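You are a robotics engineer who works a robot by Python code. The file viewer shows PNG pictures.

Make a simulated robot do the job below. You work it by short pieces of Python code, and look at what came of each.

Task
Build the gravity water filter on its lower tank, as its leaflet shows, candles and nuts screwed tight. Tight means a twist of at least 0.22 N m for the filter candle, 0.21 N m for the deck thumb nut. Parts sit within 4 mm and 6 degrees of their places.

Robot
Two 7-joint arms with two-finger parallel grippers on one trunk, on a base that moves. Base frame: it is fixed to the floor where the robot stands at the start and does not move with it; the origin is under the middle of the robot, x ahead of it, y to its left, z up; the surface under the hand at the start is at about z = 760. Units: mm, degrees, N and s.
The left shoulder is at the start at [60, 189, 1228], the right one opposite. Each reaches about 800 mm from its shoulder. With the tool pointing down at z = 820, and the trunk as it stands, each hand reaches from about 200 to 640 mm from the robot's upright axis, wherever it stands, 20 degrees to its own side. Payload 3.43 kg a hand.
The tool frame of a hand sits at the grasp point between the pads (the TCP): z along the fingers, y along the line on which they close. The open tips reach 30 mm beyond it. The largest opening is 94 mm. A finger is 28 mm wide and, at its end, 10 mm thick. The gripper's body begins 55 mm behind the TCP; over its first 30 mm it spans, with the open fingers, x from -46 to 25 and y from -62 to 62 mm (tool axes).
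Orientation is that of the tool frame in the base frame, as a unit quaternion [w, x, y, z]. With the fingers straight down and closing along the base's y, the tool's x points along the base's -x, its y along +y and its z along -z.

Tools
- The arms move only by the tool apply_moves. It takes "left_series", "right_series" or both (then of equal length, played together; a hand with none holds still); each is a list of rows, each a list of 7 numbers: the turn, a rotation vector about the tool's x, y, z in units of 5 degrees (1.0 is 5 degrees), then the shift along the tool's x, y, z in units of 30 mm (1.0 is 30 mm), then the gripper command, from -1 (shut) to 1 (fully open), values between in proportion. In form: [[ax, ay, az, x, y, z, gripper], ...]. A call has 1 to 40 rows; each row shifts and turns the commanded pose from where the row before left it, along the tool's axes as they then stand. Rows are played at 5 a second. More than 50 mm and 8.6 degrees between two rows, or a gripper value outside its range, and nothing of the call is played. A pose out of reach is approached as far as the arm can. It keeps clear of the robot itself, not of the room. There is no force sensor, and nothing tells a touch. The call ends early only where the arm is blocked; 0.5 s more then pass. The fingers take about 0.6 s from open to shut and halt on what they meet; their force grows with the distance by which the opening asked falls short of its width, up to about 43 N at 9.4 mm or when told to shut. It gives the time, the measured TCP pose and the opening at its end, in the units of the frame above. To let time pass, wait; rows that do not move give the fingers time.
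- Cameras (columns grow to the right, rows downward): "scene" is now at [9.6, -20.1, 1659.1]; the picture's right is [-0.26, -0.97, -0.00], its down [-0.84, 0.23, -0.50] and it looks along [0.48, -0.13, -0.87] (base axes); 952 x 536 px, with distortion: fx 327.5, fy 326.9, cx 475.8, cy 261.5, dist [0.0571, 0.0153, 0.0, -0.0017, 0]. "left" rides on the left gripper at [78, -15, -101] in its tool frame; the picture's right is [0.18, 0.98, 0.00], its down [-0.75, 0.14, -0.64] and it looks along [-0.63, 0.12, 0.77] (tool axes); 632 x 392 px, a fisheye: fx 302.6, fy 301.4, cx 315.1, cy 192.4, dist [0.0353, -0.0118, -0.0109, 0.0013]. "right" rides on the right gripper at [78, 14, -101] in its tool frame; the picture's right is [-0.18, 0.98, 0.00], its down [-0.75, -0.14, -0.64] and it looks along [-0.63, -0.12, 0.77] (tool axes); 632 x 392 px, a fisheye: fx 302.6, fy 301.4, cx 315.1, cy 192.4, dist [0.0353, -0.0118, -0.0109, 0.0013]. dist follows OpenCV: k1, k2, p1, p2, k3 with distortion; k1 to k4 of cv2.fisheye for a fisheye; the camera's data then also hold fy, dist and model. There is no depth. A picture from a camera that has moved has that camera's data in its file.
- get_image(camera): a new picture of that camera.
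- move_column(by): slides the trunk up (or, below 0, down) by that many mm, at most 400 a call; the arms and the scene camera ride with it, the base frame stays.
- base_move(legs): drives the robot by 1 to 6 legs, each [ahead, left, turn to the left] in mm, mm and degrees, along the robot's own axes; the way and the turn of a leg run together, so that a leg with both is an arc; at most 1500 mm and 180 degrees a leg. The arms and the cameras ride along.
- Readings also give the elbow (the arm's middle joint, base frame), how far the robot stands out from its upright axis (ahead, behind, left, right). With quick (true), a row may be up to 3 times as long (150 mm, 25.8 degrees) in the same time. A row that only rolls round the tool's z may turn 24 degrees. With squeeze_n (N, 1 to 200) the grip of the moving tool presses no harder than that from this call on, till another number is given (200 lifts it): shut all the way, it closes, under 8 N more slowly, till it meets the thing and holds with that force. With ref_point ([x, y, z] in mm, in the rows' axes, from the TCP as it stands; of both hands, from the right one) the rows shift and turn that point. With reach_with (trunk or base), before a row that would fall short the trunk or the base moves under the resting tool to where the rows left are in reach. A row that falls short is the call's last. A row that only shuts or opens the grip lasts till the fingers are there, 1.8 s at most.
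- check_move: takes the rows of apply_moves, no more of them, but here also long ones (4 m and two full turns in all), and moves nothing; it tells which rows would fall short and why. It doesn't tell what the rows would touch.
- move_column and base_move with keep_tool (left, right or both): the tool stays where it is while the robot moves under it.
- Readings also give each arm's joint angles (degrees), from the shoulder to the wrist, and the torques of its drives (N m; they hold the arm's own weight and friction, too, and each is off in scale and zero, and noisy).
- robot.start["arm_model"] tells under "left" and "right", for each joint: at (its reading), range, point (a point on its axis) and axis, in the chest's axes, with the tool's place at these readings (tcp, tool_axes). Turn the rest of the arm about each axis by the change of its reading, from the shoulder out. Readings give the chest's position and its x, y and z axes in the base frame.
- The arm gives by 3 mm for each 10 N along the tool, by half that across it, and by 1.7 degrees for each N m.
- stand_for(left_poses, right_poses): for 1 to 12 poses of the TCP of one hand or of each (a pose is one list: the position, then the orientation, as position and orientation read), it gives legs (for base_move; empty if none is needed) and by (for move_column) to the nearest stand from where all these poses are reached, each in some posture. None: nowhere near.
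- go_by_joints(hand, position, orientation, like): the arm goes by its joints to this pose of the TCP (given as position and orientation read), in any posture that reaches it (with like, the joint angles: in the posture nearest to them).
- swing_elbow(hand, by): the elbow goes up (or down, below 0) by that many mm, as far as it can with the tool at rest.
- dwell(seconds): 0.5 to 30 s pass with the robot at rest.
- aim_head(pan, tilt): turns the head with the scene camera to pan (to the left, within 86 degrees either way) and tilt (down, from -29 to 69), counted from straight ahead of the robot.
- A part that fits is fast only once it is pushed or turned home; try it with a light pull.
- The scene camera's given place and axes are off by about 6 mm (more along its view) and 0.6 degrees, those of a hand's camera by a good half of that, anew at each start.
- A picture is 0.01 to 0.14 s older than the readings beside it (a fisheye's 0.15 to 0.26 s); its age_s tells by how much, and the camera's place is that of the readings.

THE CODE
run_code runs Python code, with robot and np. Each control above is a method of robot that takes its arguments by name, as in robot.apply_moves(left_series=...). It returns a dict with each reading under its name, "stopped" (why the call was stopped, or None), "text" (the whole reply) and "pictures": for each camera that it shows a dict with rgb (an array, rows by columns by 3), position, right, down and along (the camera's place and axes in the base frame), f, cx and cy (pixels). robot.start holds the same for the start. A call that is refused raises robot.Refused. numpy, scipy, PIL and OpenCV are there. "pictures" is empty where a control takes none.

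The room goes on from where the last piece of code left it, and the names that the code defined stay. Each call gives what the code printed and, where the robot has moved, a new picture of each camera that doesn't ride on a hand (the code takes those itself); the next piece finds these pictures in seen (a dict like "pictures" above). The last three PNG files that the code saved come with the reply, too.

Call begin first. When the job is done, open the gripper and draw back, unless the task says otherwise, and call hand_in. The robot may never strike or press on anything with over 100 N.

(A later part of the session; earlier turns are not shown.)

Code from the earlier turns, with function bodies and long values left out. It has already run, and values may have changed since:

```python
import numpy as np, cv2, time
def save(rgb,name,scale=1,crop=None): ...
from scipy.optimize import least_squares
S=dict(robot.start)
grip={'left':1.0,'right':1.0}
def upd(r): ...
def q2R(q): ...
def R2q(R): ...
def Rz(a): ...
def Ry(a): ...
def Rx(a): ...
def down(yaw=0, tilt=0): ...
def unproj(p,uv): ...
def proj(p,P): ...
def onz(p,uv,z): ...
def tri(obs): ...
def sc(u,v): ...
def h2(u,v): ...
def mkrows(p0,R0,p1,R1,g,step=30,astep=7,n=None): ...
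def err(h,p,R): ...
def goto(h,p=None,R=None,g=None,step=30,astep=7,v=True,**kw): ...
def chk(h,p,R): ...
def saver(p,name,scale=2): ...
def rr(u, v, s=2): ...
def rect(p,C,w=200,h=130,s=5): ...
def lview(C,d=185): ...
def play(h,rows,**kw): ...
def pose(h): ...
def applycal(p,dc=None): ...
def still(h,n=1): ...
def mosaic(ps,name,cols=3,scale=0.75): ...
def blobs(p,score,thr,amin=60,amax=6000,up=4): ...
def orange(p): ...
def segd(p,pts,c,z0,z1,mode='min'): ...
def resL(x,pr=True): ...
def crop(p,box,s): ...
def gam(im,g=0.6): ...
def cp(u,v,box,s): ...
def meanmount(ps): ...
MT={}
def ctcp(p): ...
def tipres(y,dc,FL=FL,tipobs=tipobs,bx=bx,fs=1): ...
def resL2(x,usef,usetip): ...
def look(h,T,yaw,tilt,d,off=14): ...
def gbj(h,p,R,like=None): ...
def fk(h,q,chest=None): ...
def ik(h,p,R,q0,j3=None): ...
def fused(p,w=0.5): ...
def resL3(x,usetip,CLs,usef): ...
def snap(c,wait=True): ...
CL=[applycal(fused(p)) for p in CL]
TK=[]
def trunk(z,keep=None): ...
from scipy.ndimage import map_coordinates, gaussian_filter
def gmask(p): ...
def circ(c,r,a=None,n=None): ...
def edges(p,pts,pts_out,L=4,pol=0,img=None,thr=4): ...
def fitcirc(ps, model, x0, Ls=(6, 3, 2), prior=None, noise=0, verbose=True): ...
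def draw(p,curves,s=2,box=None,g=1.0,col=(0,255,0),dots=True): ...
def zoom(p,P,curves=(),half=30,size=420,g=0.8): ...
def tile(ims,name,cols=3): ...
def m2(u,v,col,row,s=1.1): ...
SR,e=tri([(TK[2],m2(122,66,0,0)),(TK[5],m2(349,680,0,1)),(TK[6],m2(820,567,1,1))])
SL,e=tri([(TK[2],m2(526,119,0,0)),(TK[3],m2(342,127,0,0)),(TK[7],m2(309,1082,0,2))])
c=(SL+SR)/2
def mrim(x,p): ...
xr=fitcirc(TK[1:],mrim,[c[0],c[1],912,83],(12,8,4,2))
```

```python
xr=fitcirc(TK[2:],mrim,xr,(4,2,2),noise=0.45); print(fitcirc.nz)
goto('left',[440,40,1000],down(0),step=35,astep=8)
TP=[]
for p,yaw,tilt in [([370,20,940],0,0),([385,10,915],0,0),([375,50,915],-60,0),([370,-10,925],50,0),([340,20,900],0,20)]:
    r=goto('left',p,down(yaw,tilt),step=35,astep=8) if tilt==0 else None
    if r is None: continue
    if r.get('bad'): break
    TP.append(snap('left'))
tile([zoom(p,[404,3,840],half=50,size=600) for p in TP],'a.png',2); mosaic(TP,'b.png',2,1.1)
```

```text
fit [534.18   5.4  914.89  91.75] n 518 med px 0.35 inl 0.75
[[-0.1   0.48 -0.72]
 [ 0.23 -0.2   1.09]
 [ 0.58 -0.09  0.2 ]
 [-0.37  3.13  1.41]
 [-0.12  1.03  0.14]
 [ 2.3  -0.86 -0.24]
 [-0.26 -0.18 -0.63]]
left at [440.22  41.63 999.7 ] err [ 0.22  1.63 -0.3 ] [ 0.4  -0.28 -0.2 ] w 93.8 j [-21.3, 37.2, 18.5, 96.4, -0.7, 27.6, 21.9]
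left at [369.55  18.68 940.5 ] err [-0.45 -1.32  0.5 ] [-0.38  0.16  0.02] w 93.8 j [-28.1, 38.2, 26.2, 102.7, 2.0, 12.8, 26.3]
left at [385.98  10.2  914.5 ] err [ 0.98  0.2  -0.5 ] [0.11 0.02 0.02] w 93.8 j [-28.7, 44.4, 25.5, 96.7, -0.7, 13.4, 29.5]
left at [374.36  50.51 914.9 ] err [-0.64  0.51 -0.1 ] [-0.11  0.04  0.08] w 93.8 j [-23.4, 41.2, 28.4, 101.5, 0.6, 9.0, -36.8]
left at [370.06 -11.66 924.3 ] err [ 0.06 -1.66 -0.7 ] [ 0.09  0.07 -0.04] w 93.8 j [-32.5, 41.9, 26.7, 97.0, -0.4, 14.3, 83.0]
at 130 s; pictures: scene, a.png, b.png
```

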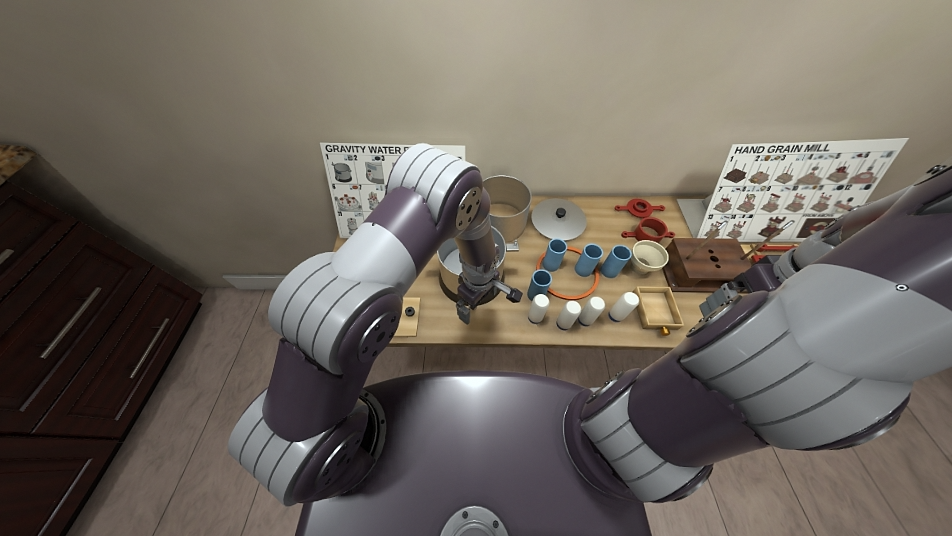

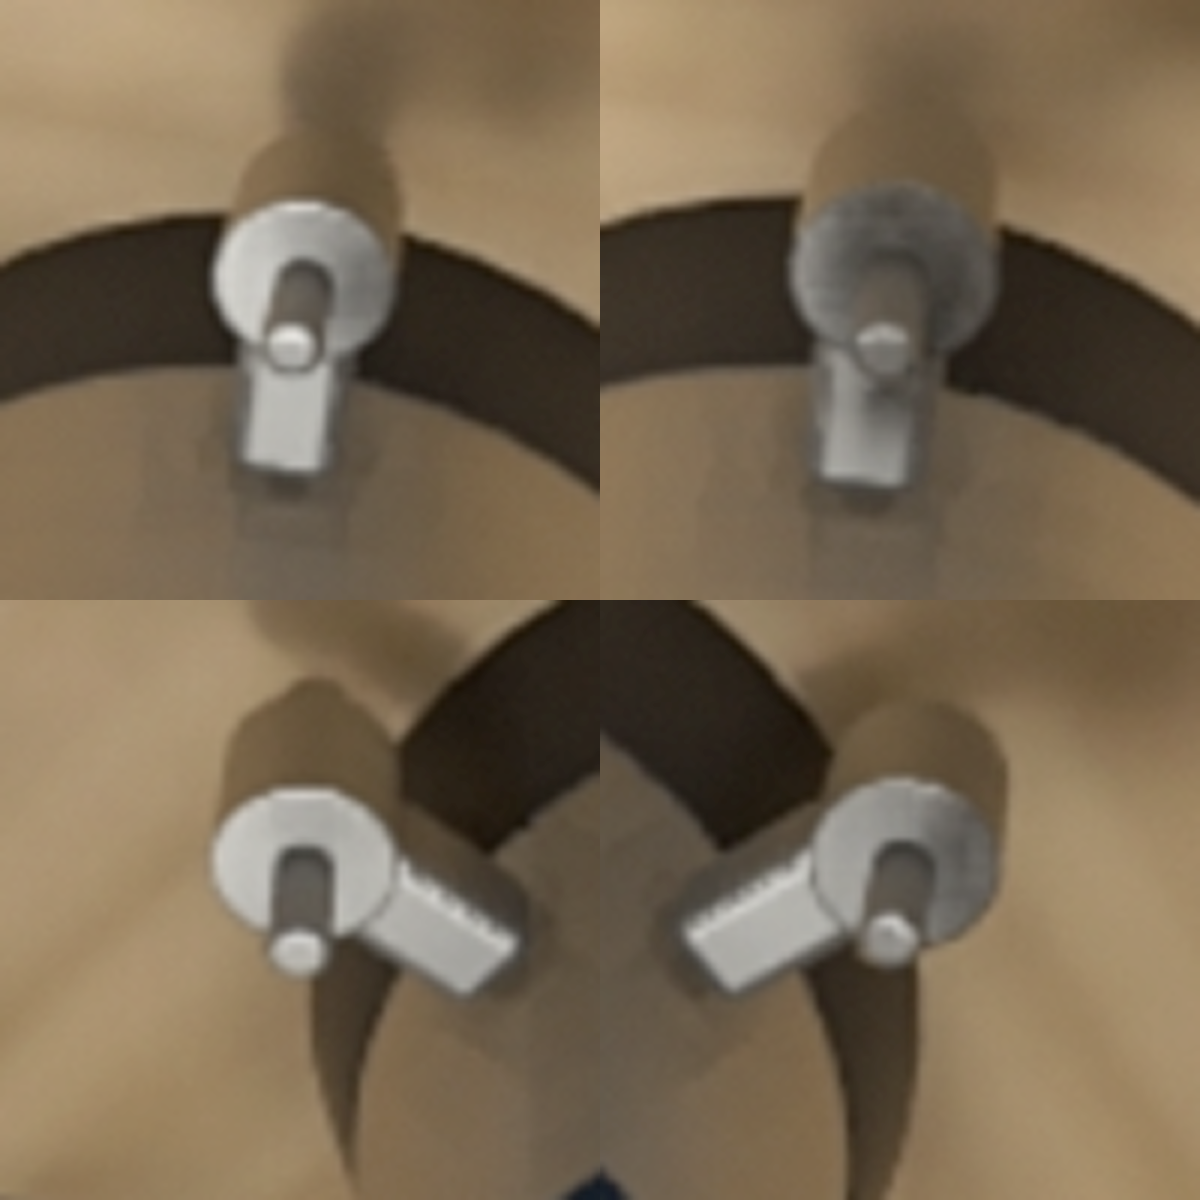

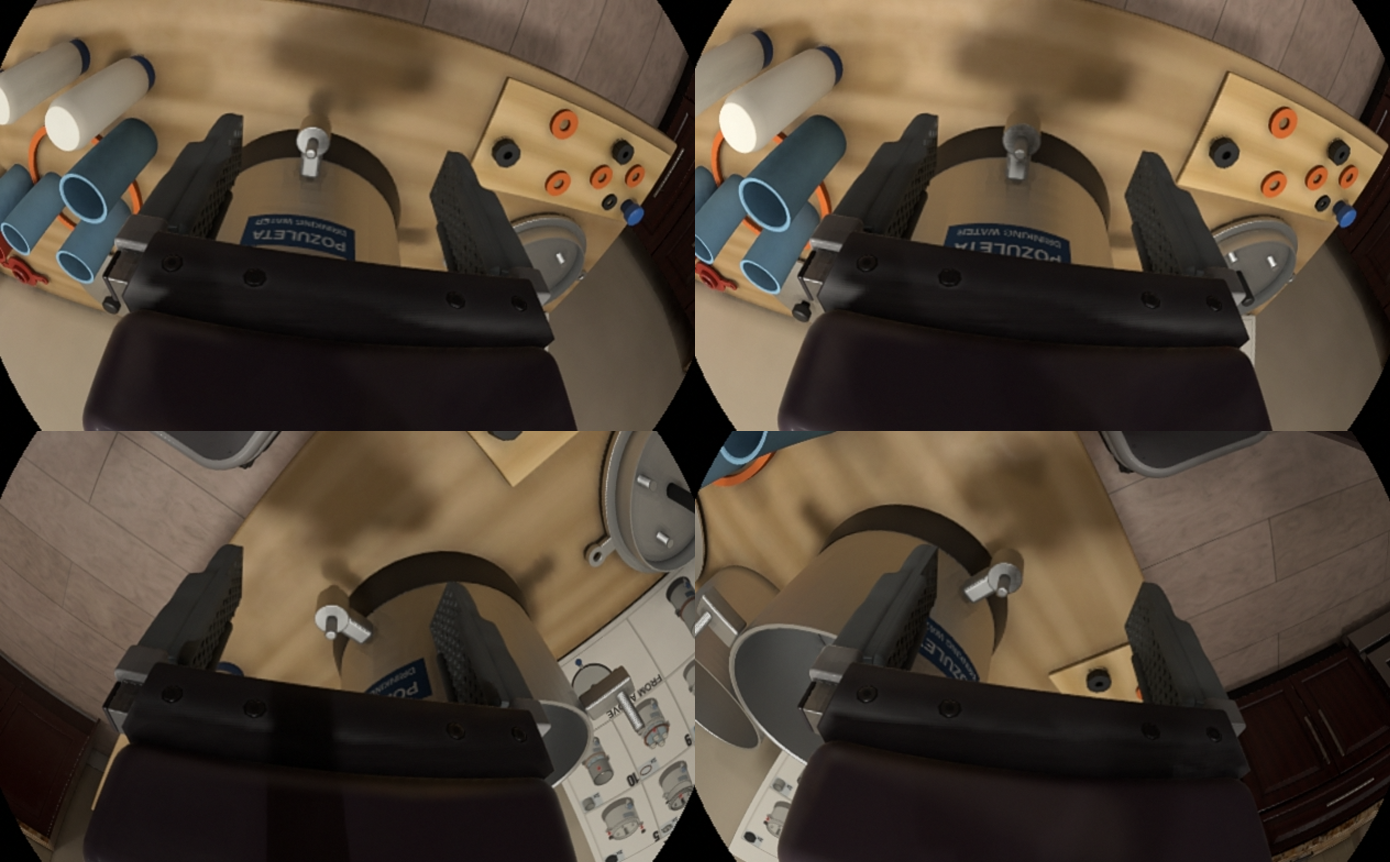

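```python
def zp(p,P,u,v,half=30,size=420):
    c=np.round(proj(p,P)[0]); s=size/(2*half)
    return (c[0]-half+((u%size)+.5)/s-.5,c[1]-half+((v%size)+.5)/s-.5)
Z=[404,3,840]
print(tri([(p,zp(p,Z,*uv,50,600)) for p,uv in zip(TP,[(292,346),(881,346),(298,951),(890,937)])]))
print(tri([(p,zp(p,Z,*uv,50,600)) for p,uv in zip(TP,[(303,280),(893,272),(304,862),(904,862)])]))
def mtap(x,p): return [(circ(x[:3],x[3]),circ(x[:3],x[3]+1),-1)]
xt=fitcirc([TP[0],TP[2],TP[3]],mtap,[404,3,830,12],(2,1.5),noise=0.45)
def dark(p):
    f=p['rgb'].astype(float); return -f[...,0]/gaussian_filter(cv2.dilate(f[...,0].astype(np.float32),np.ones((21,21))),3)
def blue(p):
    f=p['rgb'].astype(float)+1; return (f[...,2]-f[...,0])/(f[...,2]+f[...,0]+20)
def cylfit(ps,score,thr,c0,z0,z1,r0,amin=60,tol=12,fixz0=None,ftol=0.02):
    ob=[]
    for p in ps:
        for b in blobs(p,score(p),thr,amin,20000):
            if b['edge'] or abs(b['fill']-1)>ftol: continue
            X=onz(p,b['c'],(z0+z1)/2)
            if np.linalg.norm(X[:2]-c0)<tol:
                pts=b['pts']; m=gmask(p)[pts[:,1].round().astype(int),pts[:,0].round().astype(int)]==0
                if m.mean()>0.98: ob.append((p,pts[::max(1,len(pts)//40)],b))
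    def f(x):
        o=[]
        for i,(p,pts,b) in enumerate(ob):
            q=dict(p); q['position']=p['position']+x[5+3*i:8+3*i]
            o.append((segd(q,pts,x[:2],x[2],x[3])-x[4])/0.4)
        o.append(x[5:]/0.45)
        if fixz0 is not None: o.append([(x[2]-fixz0)/0.1])
        return np.concatenate(o)
    s=least_squares(f,np.r_[c0,z0,z1,r0,np.zeros(3*len(ob))],loss='soft_l1'); print('cyl',len(ob),s.x[:5],'rms',(np.sqrt(np.mean(s.fun**2))*.4).round(2)); return s.x[:5],ob
xb,ob=cylfit(CL,dark,-0.55,[432,374],768,773,11)
xnA,ob=cylfit(CL+TP,dark,-0.65,[405,185],768,788,14,ftol=0.04)
xnB,ob=cylfit(CL,dark,-0.65,[360,338],768,788,14,ftol=0.04)
tile([zoom(p,[437,415,780],half=35,size=420,g=0.7) for p in [CL[9],CL[17],CL[16],CL[4],CL[2],CL[6]]],'a.png',3)
tile([zoom(p,[403,332,770],half=60,size=600,g=0.6) for p in [CL[9],CL[17],CL[1],CL[21]]],'b.png',2)
```

```text
(array([404.4 ,   2.24, 849.5 ]), [0.9293687974814732, 1.248477466673454, 0.6946356578479935, 0.8002227898736238])
(array([404.54,   2.31, 831.66]), [0.9197946496376056, 0.9159875898879395, 0.9561325589037869, 0.8234833113576501])
fit [403.7    2.91 832.24  11.34] n 343 med px 0.17 inl 0.9
cyl 19 [432.84 375.25 768.32 772.66  11.66] rms 0.25
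cyl 9 [405.05 187.47 766.72 784.13  13.43] rms 0.76
cyl 14 [363.07 336.13 767.94 783.42  13.55] rms 0.9
at 130 s; pictures: a.png, b.png
```

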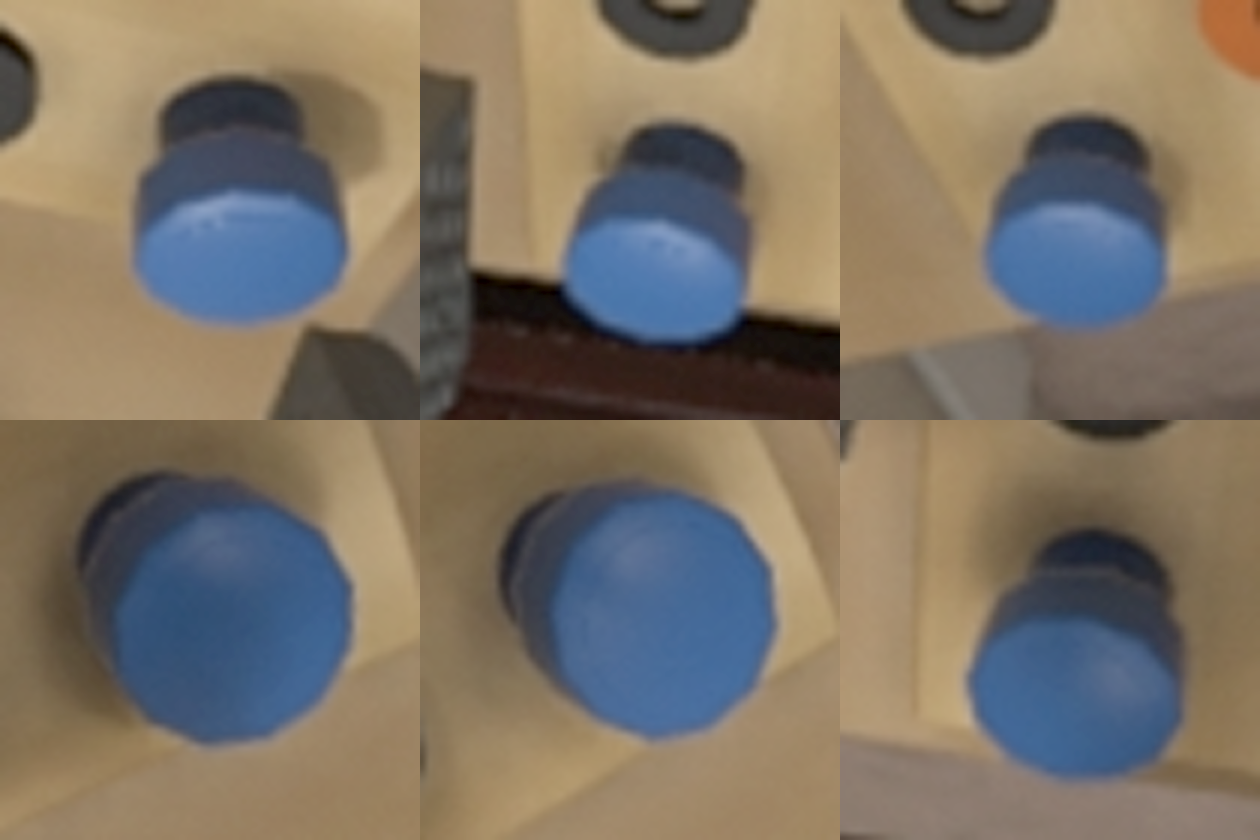

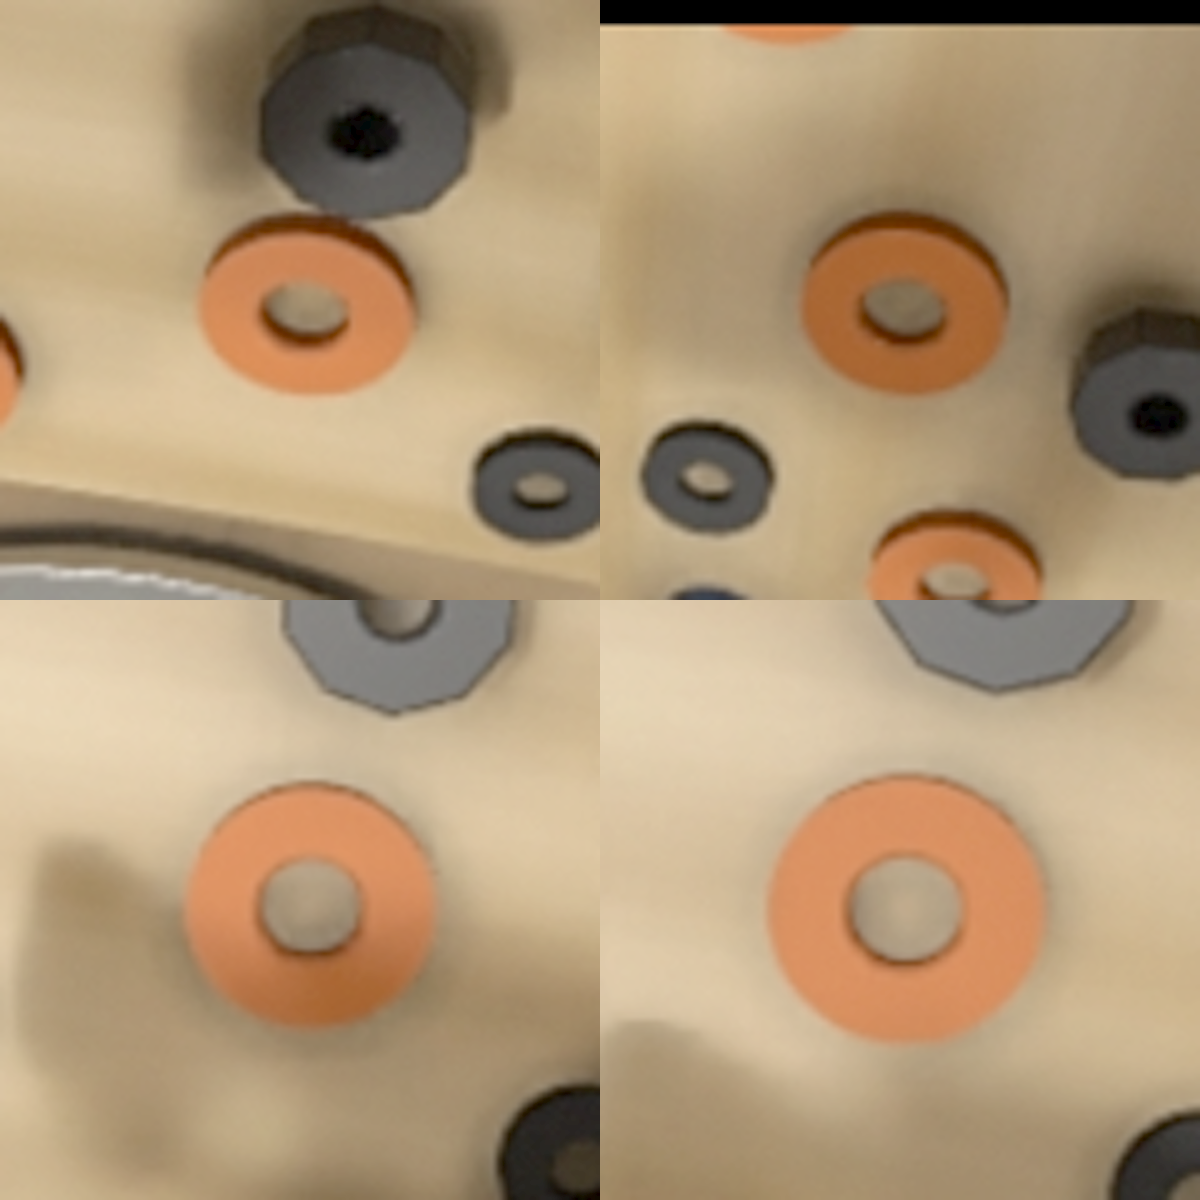

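```python
Z=[437,415,780]
kp=[CL[9],CL[17],CL[16],CL[4],CL[2],CL[6]]
print(tri([(p,zp(p,Z,*uv,35,420)) for p,uv in zip(kp,[(240,258),(655,282),(1076,265),(233,624),(664,617),(1076,697)])]))
def topview(p,c,z,half=130,s=4,g=0.8):
    xs=np.arange(int(2*half*s))/s-half
    Y,X=np.meshgrid(-xs,-xs)  # up = +x, left = +y
    P=np.c_[X.ravel()+c[0],Y.ravel()+c[1],np.full(X.size,z)]
    uv=proj(p,P).reshape(X.shape+(2,)).astype(np.float32)
    return gam(cv2.remap(p['rgb'],uv[...,0],uv[...,1],cv2.INTER_CUBIC),g)
goto('left',[400,120,990],down(0),step=35,astep=8)
DK=[]
for p,yaw,tilt in [([540,310,900],0,0),([590,310,930],0,-8),([550,300,900],-90,0),([550,310,940],-140,0),([550,330,900],90,0),([480,330,880],0,12)]:
    r=goto('left',p,down(yaw,tilt),step=35,astep=8)
    if r.get('bad'): break
    DK.append(snap('left'))
mosaic(DK,'a.png',2,1.1)
```

```text
(array([431.26, 415.57, 791.99]), [0.6018207009549728, 0.8095766611243133, 0.4231377398074829, 1.1001703786121324, 0.7972178910307142, 0.8997102492878692])
left at [401.14 121.96 990.7 ] err [1.14 1.96 0.7 ] [0.   0.   0.02] w 93.8 j [-10.9, 28.8, 26.0, 106.7, 0.1, 18.4, 11.0]
left at [537.93 308.89 899.4 ] err [-2.07 -1.11 -0.6 ] [-0.02  0.11  0.27] w 93.8 j [14.4, 64.6, 14.1, 65.8, 0.0, 35.5, -14.1]
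!!STOPPED None ['left hand out of reach, approached as far as the arm can: row 2 (row 2: joint 6 at its end (1 is at the shoulder); short by 17.0 mm and 2.0 degrees)']
left at [575.2  308.63 921.4 ] err [-14.8   -1.37  -8.6 ] [ 0.03 -2.4   0.22] w 93.8 j [13.0, 79.0, -3.2, 54.7, -1.6, 55.0, -11.7]
at 136 s; pictures: scene, a.png
```

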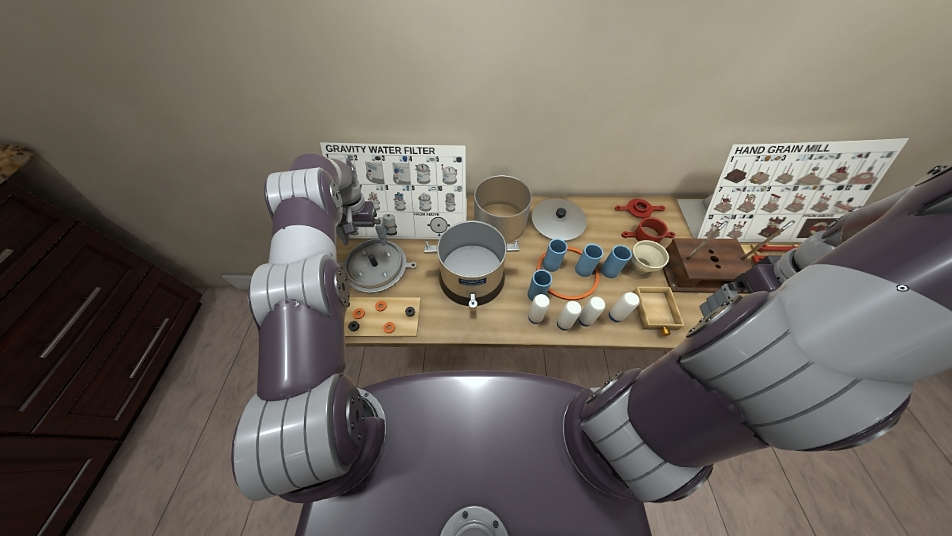

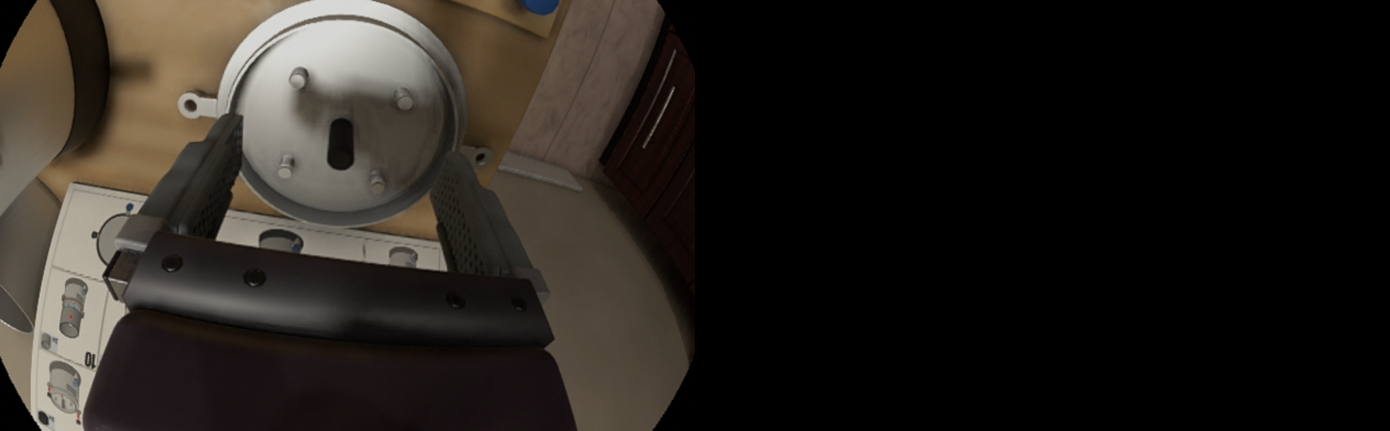

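```python
DK.append(snap('left'))
for p,yaw,tilt in [([550,300,900],-90,0),([540,310,930],-120,0),([550,330,900],90,0),([490,320,890],0,10)]:
    r=goto('left',p,down(yaw,tilt),step=35,astep=8)
    if r.get('bad'): break
    DK.append(snap('left'))
mosaic(DK,'a.png',2,1.1)
```

```text
left at [549.79 301.99 900.1 ] err [-0.21  1.99  0.1 ] [-0.04 -0.25 -0.1 ] w 93.8 j [13.2, 69.6, 5.3, 68.7, 0.2, 36.1, -103.3]
left at [541.87 309.23 930.5 ] err [ 1.87 -0.77  0.5 ] [0.26 0.22 0.15] w 93.8 j [14.4, 64.0, 6.1, 72.9, -0.3, 37.1, -133.9]
!!STOPPED None ['left hand out of reach, approached as far as the arm can: row 6 (row 6: joint 7 at its end (1 is at the shoulder); short by 3.0 mm and 8.0 degrees)']
left at [544.64 314.58 922.3 ] err [ -5.36 -15.42  22.3 ] [  0.63  -0.27 111.11] w 93.8 j [14.6, 67.7, 2.0, 73.3, -0.9, 37.1, -172.6]
at 144 s; pictures: scene, a.png
```

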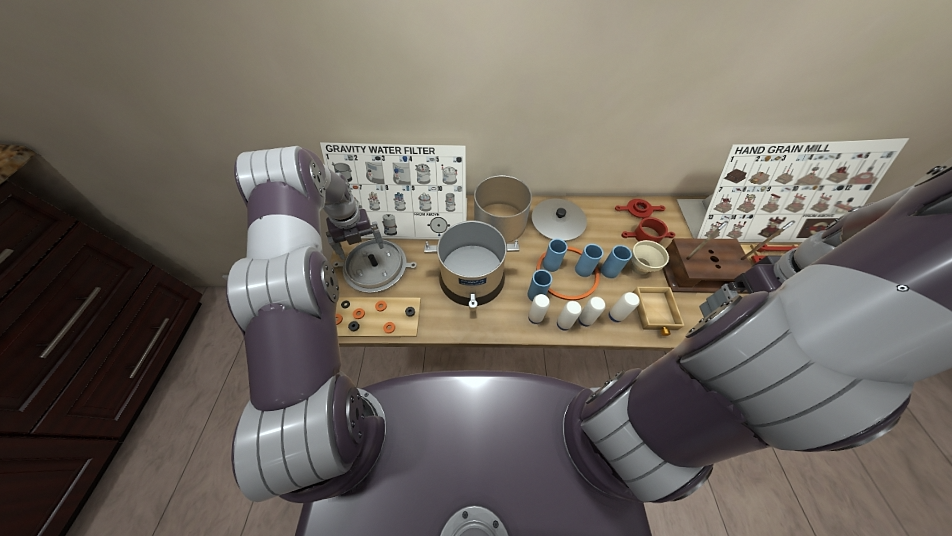

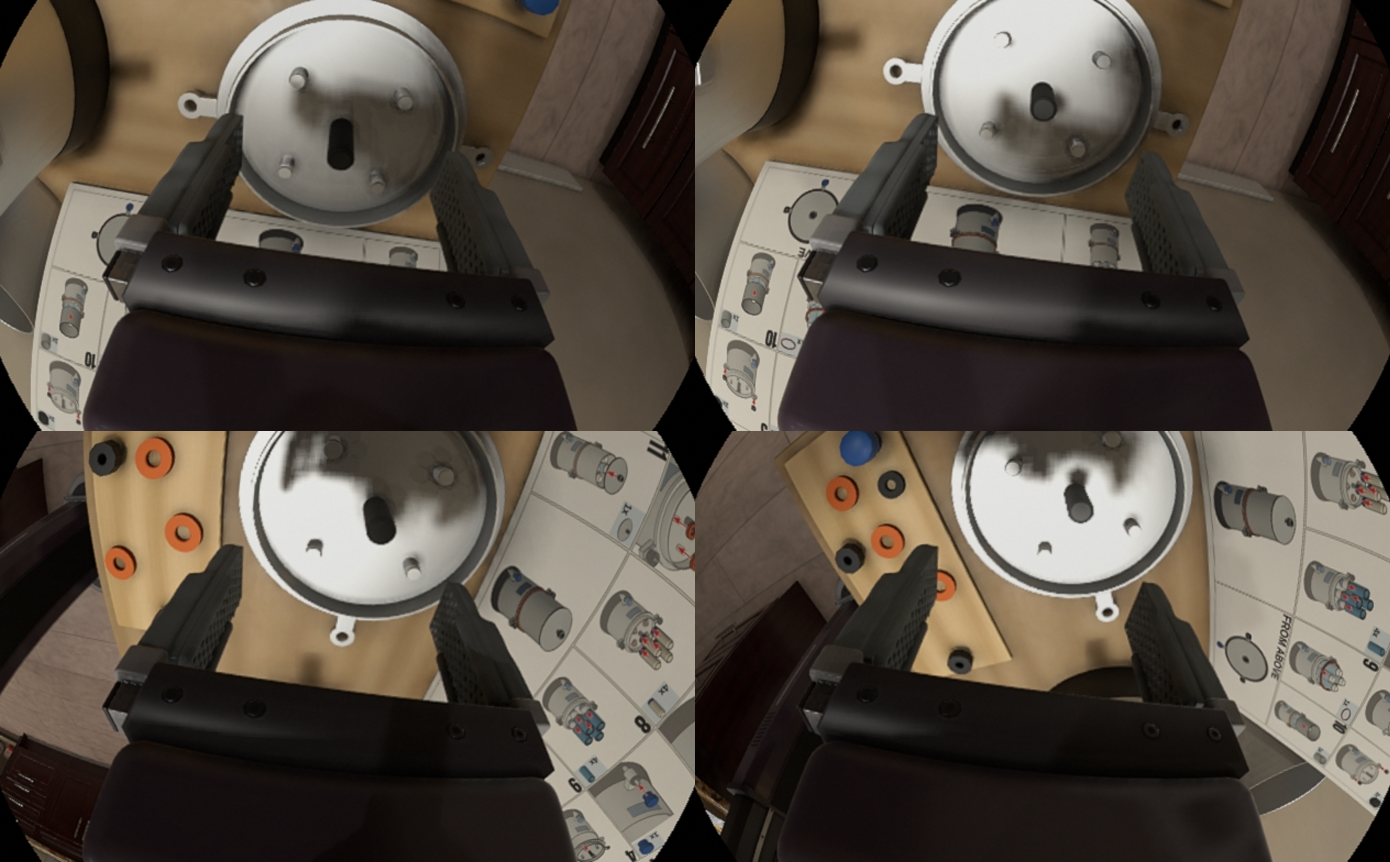

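```python
def yawof(R): return np.degrees(np.arctan2(-R[1,0],-R[0,0]))
def curyaw(h,R=None):
    q=S[h+'_joint angles']; g=(q[0]+q[6]+q[4]*np.cos(np.radians(q[5])))*(1 if h=='left' else -1)
    y=yawof(pose(h)[1] if R is None else R); return y+360*np.round((g-y)/360)
def vrows(h,p0,R0,p,yaw,g,step=35,astep=8,tilt=0):
    y0=curyaw(h,R0); n=max(1,int(np.ceil(abs(yaw-y0)/120)))
    rows=[];pa,Ra=p0,R0
    for i in range(1,n+1):
        pb=p0+(np.array(p,float)-p0)*i/n; Rb=down(y0+(yaw-y0)*i/n,tilt*i/n)
        rows+=mkrows(pa,Ra,pb,Rb,g,step,astep); pa,Ra=pb,Rb
    return rows
def vgo(h,p,yaw=None,g=None,step=35,astep=8,tilt=0,v=True,frm=None,**kw):
    p0,R0=pose(h) if frm is None else frm
    if yaw is None: yaw=curyaw(h)
    if g is None: g=grip[h]
    r=play(h,vrows(h,p0,R0,p,yaw,g,step,astep,tilt),**kw)
    if v:
        e,a=err(h,p,down(yaw,tilt)); print(h,'at',pose(h)[0],'err',e,a,'w',S[h+'_gripper_width'],'j',S[h+'_joint angles'])
    if r.get('bad'): raise RuntimeError('move fell short')
    return r
for p,yaw,tilt in [([550,330,900],90,0),([490,320,890],0,10)]:
    vgo('left',p,yaw,tilt=tilt); DK.append(snap('left'))
post,e=tri([(DK[0],m2(340,158,0,0)),(DK[1],m2(1043,107,1,0)),(DK[2],m2(381,530,0,1)),(DK[3],m2(1080,510,1,1))]);print(post,e)
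earR,e=tri([(DK[0],m2(190,105,0,0)),(DK[1],m2(895,71,1,0)),(DK[2],m2(342,637,0,1)),(DK[3],m2(1107,613,1,1))]);print(earR,e)
for uvs in [[(298,81),(1003,40),(315,549),(1045,550)],[(405,102),(1103,61),(334,449),(1012,468)],[(285,173),(987,130),(412,571),(1133,528)],[(378,185),(1078,150),(444,477),(1113,440)]]:
    print(tri([(DK[i],m2(*uvs[i],i%2,i//2)) for i in range(4)]))
save(draw(DK[5],[],4,(170,0,500,230),0.8),'a.png'); save(draw(DK[4],[],4,(170,0,500,230),0.8),'b.png')
```

```text
left at [547.26 329.51 897.9 ] err [-2.74 -0.49 -2.1 ] [ 0.38 -0.26 -0.03] w 93.8 j [16.3, 70.4, 6.0, 65.7, -0.4, 37.5, 74.1]
left at [491.98 320.07 890.3 ] err [1.98 0.07 0.3 ] [-0.09  0.52 -0.3 ] w 93.8 j [18.7, 55.6, 19.7, 85.0, 16.7, 11.1, -34.9]
[569.65 312.96 816.16] [0.7301759639915132, 1.1790777887622679, 0.7400629821428415, 0.18292004268739528]
[567.84 194.   772.25] [0.21745106358304467, 0.3254418013634036, 0.5963823769199493, 0.5954518219617465]
(array([533.64, 277.71, 782.15]), [1.6698765408514646, 0.7973105352324287, 0.994730596433913, 0.37296082996676483])
(array([533.84, 350.59, 787.53]), [0.45123534566663753, 0.6679548244899675, 1.3425491173847264, 0.8095380281751693])
(array([605.17, 276.72, 787.62]), [2.8865183110056902, 2.968524570563584, 0.7817988778844481, 1.1624428363483048])
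(array([606.42, 349.01, 787.56]), [1.1763630599538457, 0.18037101509906034, 0.5522812713736928, 1.6865262947060113])
at 155 s; pictures: scene, a.png, b.png
```

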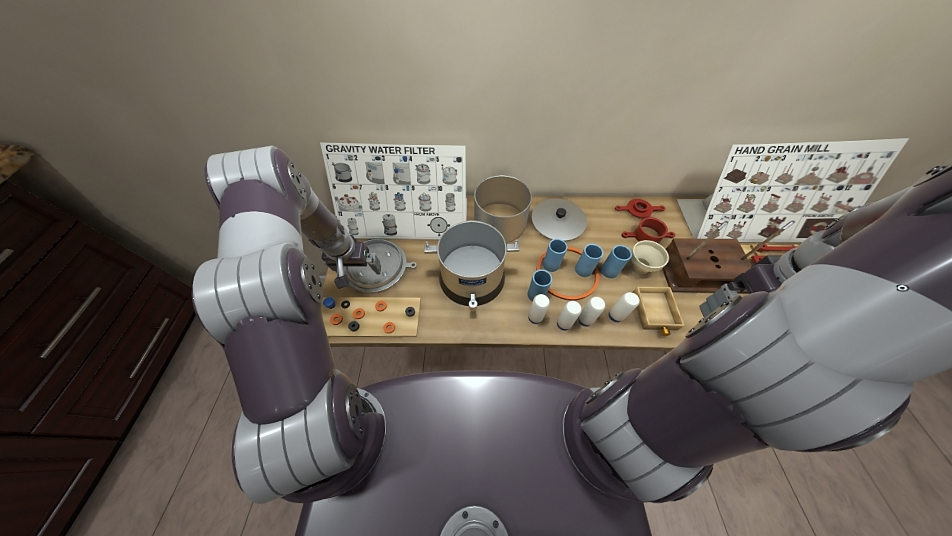

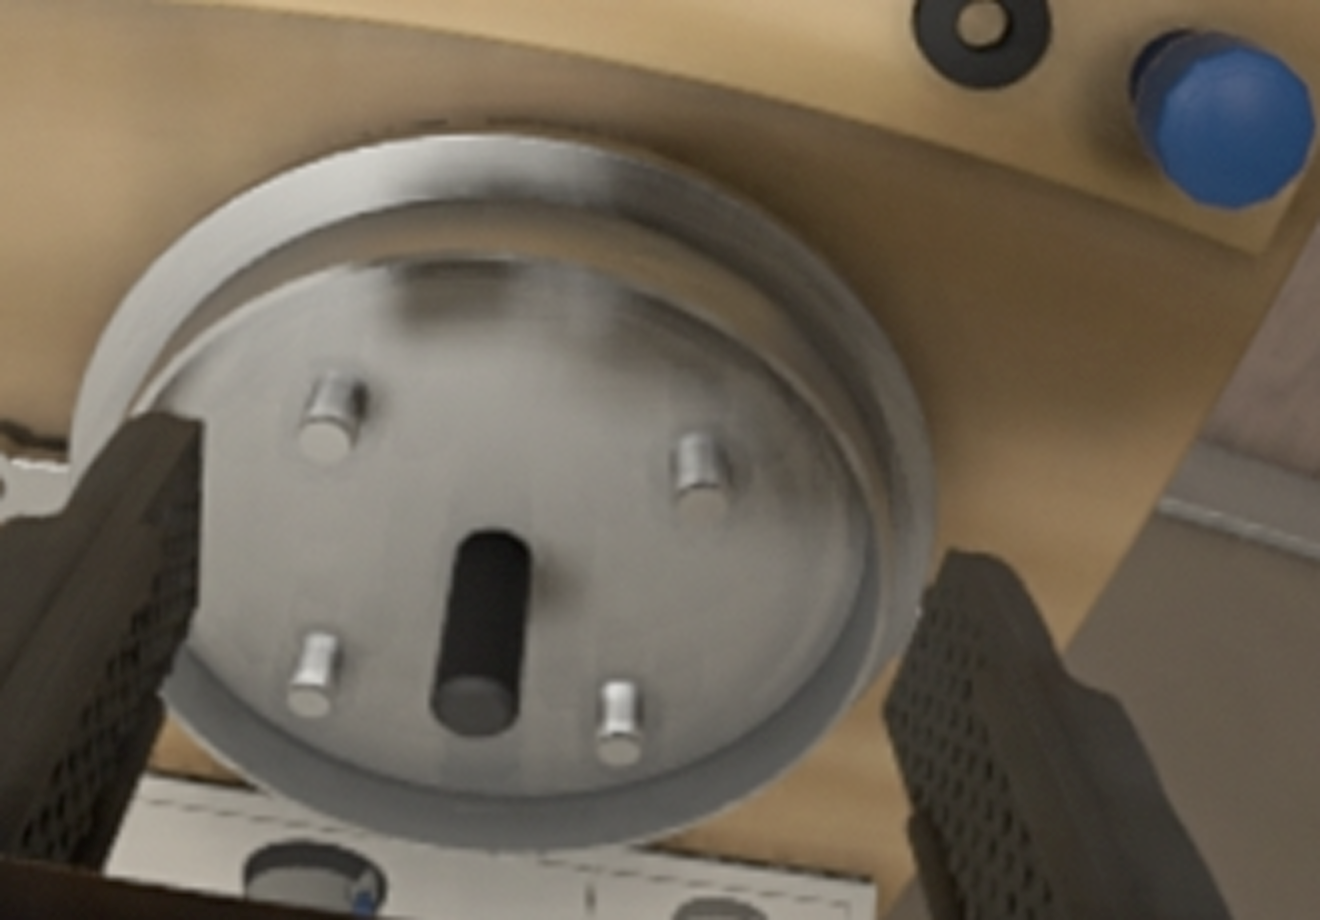

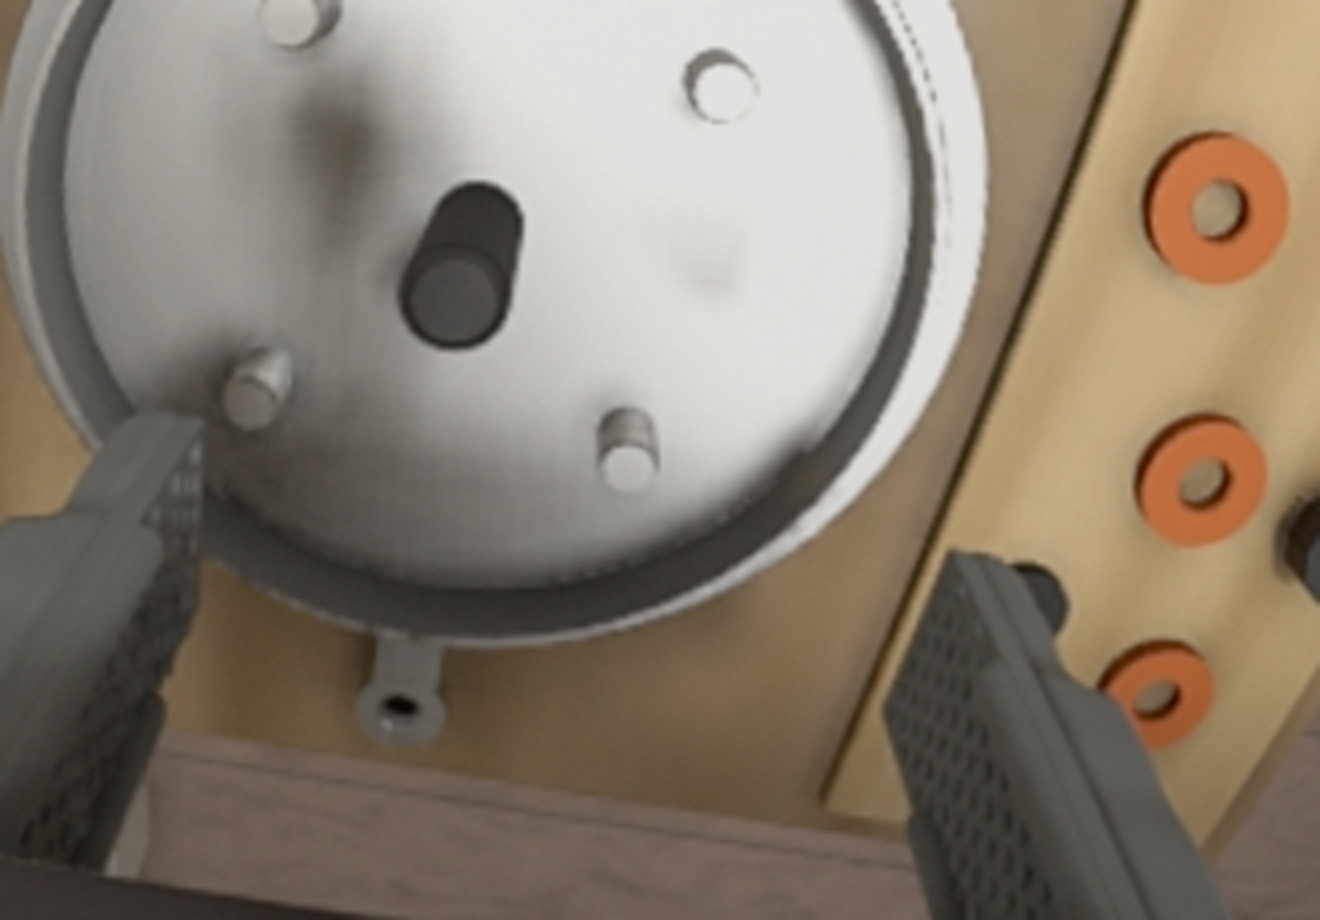

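```python
def gw(w): return float(np.clip(w/47.0-1,-1,1))
def setg(h,g,n=1,**kw):
    r=play(h,[[0,0,0,0,0,0,g]]*n,**kw); return S[h+'_gripper_width']
vgo('left',[440,370,900],-60)
trunk(1160,'left')
vgo('left',[432.8,375.2,830],-90,g=gw(36))
a=snap('left'); print(a['est'][0])
def silh(c,z0,z1,r,p,n=72):
    # silhouette points of an upright cylinder
    a=np.linspace(0,2*np.pi,n,endpoint=False); d=np.c_[np.cos(a),np.sin(a)]
    pts=np.array(c[:2])+d*r
    near=((p['position'][:2]-pts)*d).sum(1)>0
    z=np.where(near,z0,z1)
    return np.c_[pts,z],np.c_[pts+d,z]
def mcyl(z0,h,r,pol,img=None):
    def m(x,p):
        z=x[2] if len(x)>2 else z0
        o=silh(x,z,z+h,r,p)+(pol,)
        return [o if img is None else o+(img(p),)]
    return m
xw=fitcirc([a],mcyl(768.4,4.2,11.6,1),[432.8,375.2],(4,2))
print(fitcirc([a],mcyl(768.4,4.2,11.6,1),[432.8,375.2,768.4],(4,2)))
save(draw(a,[silh(xw,768.4,772.6,11.6,a)[0]],3,(150,0,480,230),0.8),'a.png')
```

```text
left at [439.55 370.42 899.3 ] err [-0.45  0.42 -0.7 ] [-0.01 -0.36 -0.24] w 93.8 j [25.9, 53.1, 20.7, 85.4, 0.5, 20.4, -86.4]
trunk 1162.6 None [439.2  371.04 899.5 ] [ 270.85 -478.73 1037.  ]
left at [433.4  375.56 829.9 ] err [ 0.6   0.36 -0.1 ] [-0.28  0.19 -0.03] w 35.9 j [27.0, 53.3, 17.6, 88.4, 0.7, 20.8, -117.5]
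[433.27 374.74 829.5 ]
fit [433.8  376.95] n 72 med px 0.08 inl 1.0
fit [433.77 377.15 768.82] n 72 med px 0.1 inl 1.0
[433.77 377.15 768.82]
at 160 s; pictures: scene, a.png
```

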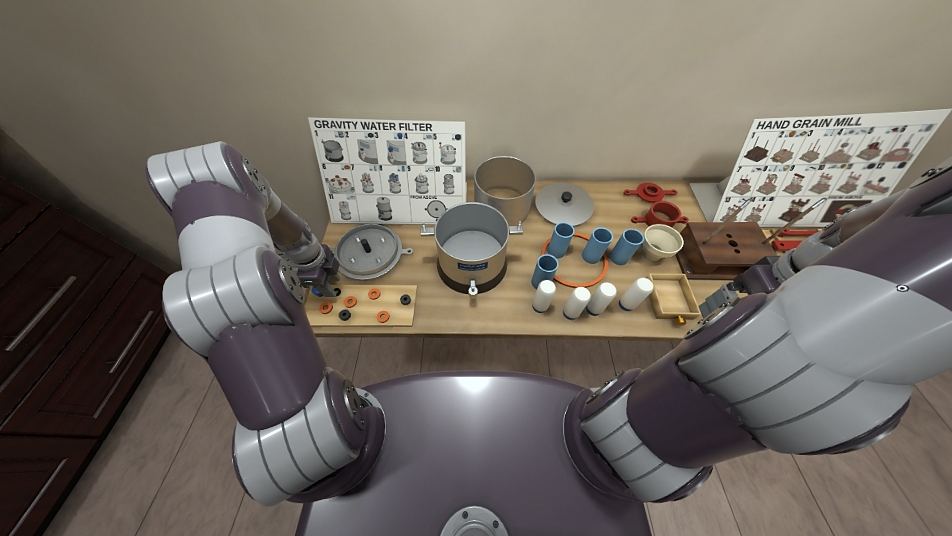

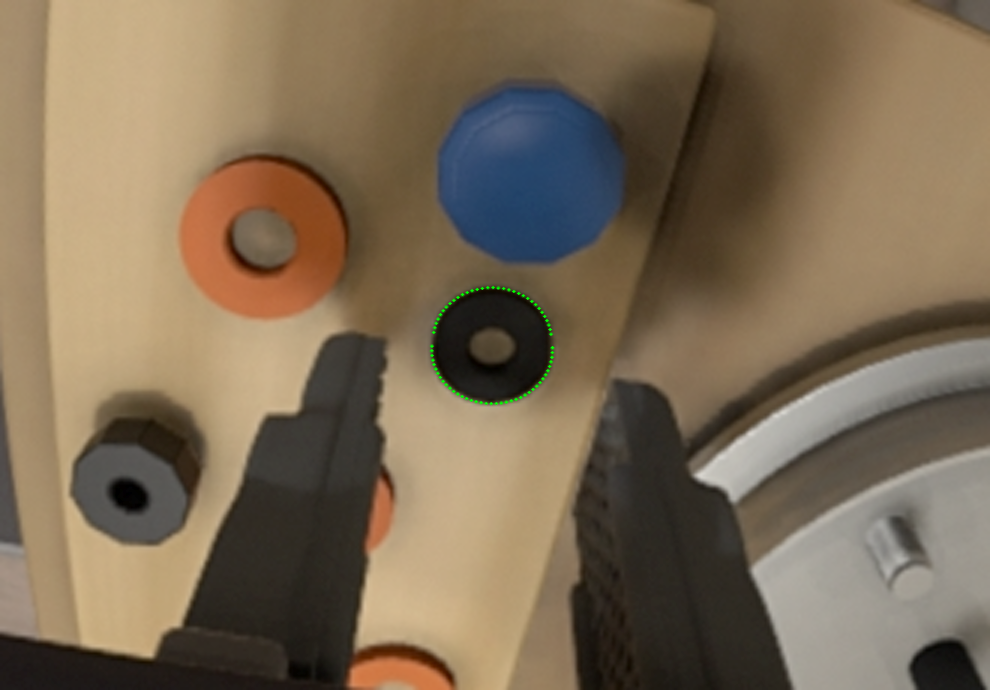

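```python
vgo('left',[xw[0],xw[1],806],-90,frm=a['est'],step=15)
a=snap('left'); print(a['est'][0])
xw=fitcirc([a],mcyl(768.4,4.2,11.6,1),[433.5,376.5],(4,2))
print(fitcirc([a],mcyl(768.4,4.2,11.6,1),[433.5,376.5,768.4],(4,2)))
o3=fitcirc([a],mcyl(768.5,4.8,15.5,-1,lambda p:orange(p)*255),[386.8,390.9,768.5],(4,2))
save(draw(a,[silh(xw,768.4,772.6,11.6,a)[0]],3,(150,0,480,230),0.8),'a.png')
```

```text
left at [432.41 376.47 806.4 ] err [-1.39 -0.49  0.4 ] [0.19 0.28 0.22] w 35.9 j [26.9, 56.9, 18.1, 85.9, -0.7, 19.1, -115.8]
[432.74 376.18 806.6 ]
fit [432.89 376.79] n 72 med px 0.16 inl 1.0
fit [432.79 377.36 769.46] n 72 med px 0.11 inl 1.0
[432.79 377.36 769.46]
fit [387.22 392.44 769.76] n 66 med px 0.13 inl 0.98
at 162 s; pictures: scene, a.png
```

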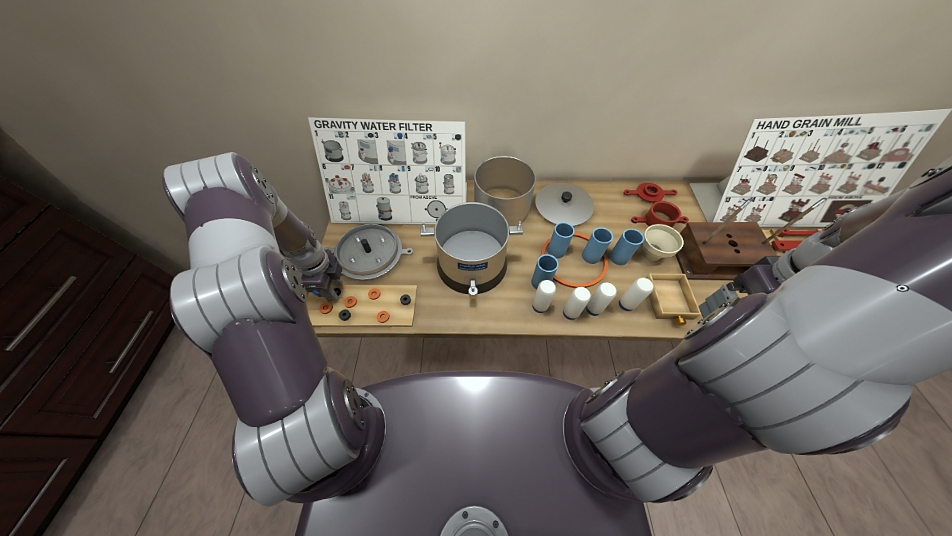

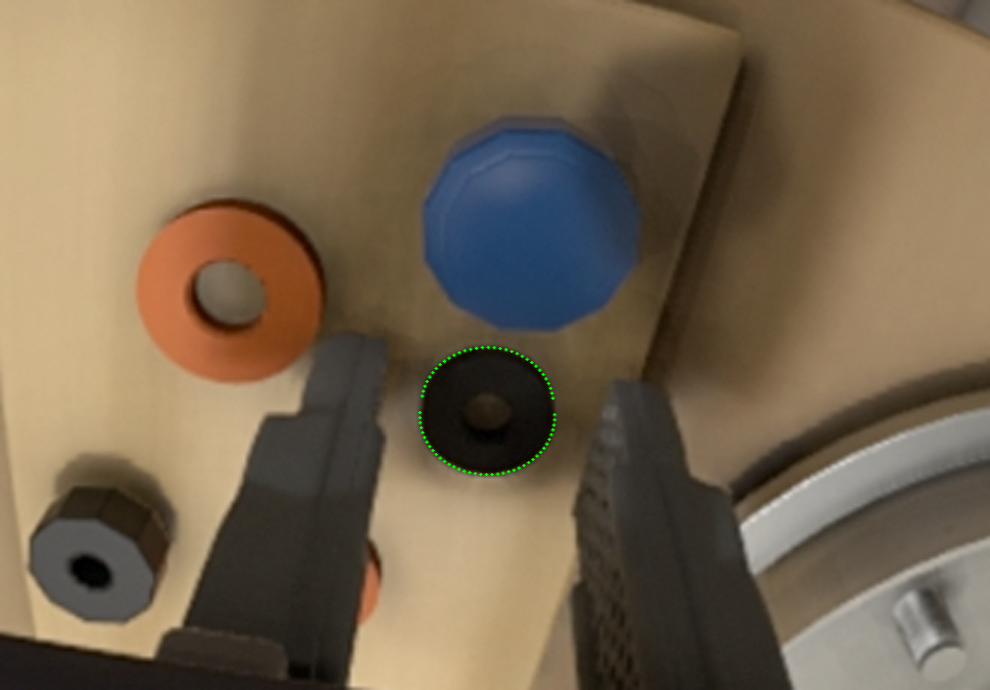

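```python
vgo('left',[432.8,377.0,799.3],-90,g=gw(31),frm=a['est'],step=10)
a=snap('left'); print(a['est'][0], S['left_joint torques'])
print(setg('left',-1,squeeze_n=15))
b=snap('left'); print(S['left_gripper_width'])
vgo('left',pose('left')[0]+[0,0,45],-90,step=15)
c=snap('left'); print(S['left_gripper_width'])
tile([draw(p,[],4,(250,80,400,200),0.7) for p in (a,b,c)],'a.png',2)
```

```text
left at [433.84 378.3  799.3 ] err [1.04 1.3  0.  ] [-0.26 -0.38 -0.35] w 31.0 j [27.3, 58.1, 18.2, 85.0, 1.3, 18.5, -118.7]
[433.7  377.84 799.18] [-0.99, -16.77, -9.0, -0.16, 0.09, -0.1, 0.2]
22.8
22.8
left at [431.7  378.02 844.7 ] err [-1.6  1.1  0.6] [-0.04 -0.25  0.13] w 22.7 j [27.2, 50.6, 17.8, 89.9, 0.6, 21.5, -117.4]
22.8
at 166 s; pictures: scene, a.png
```

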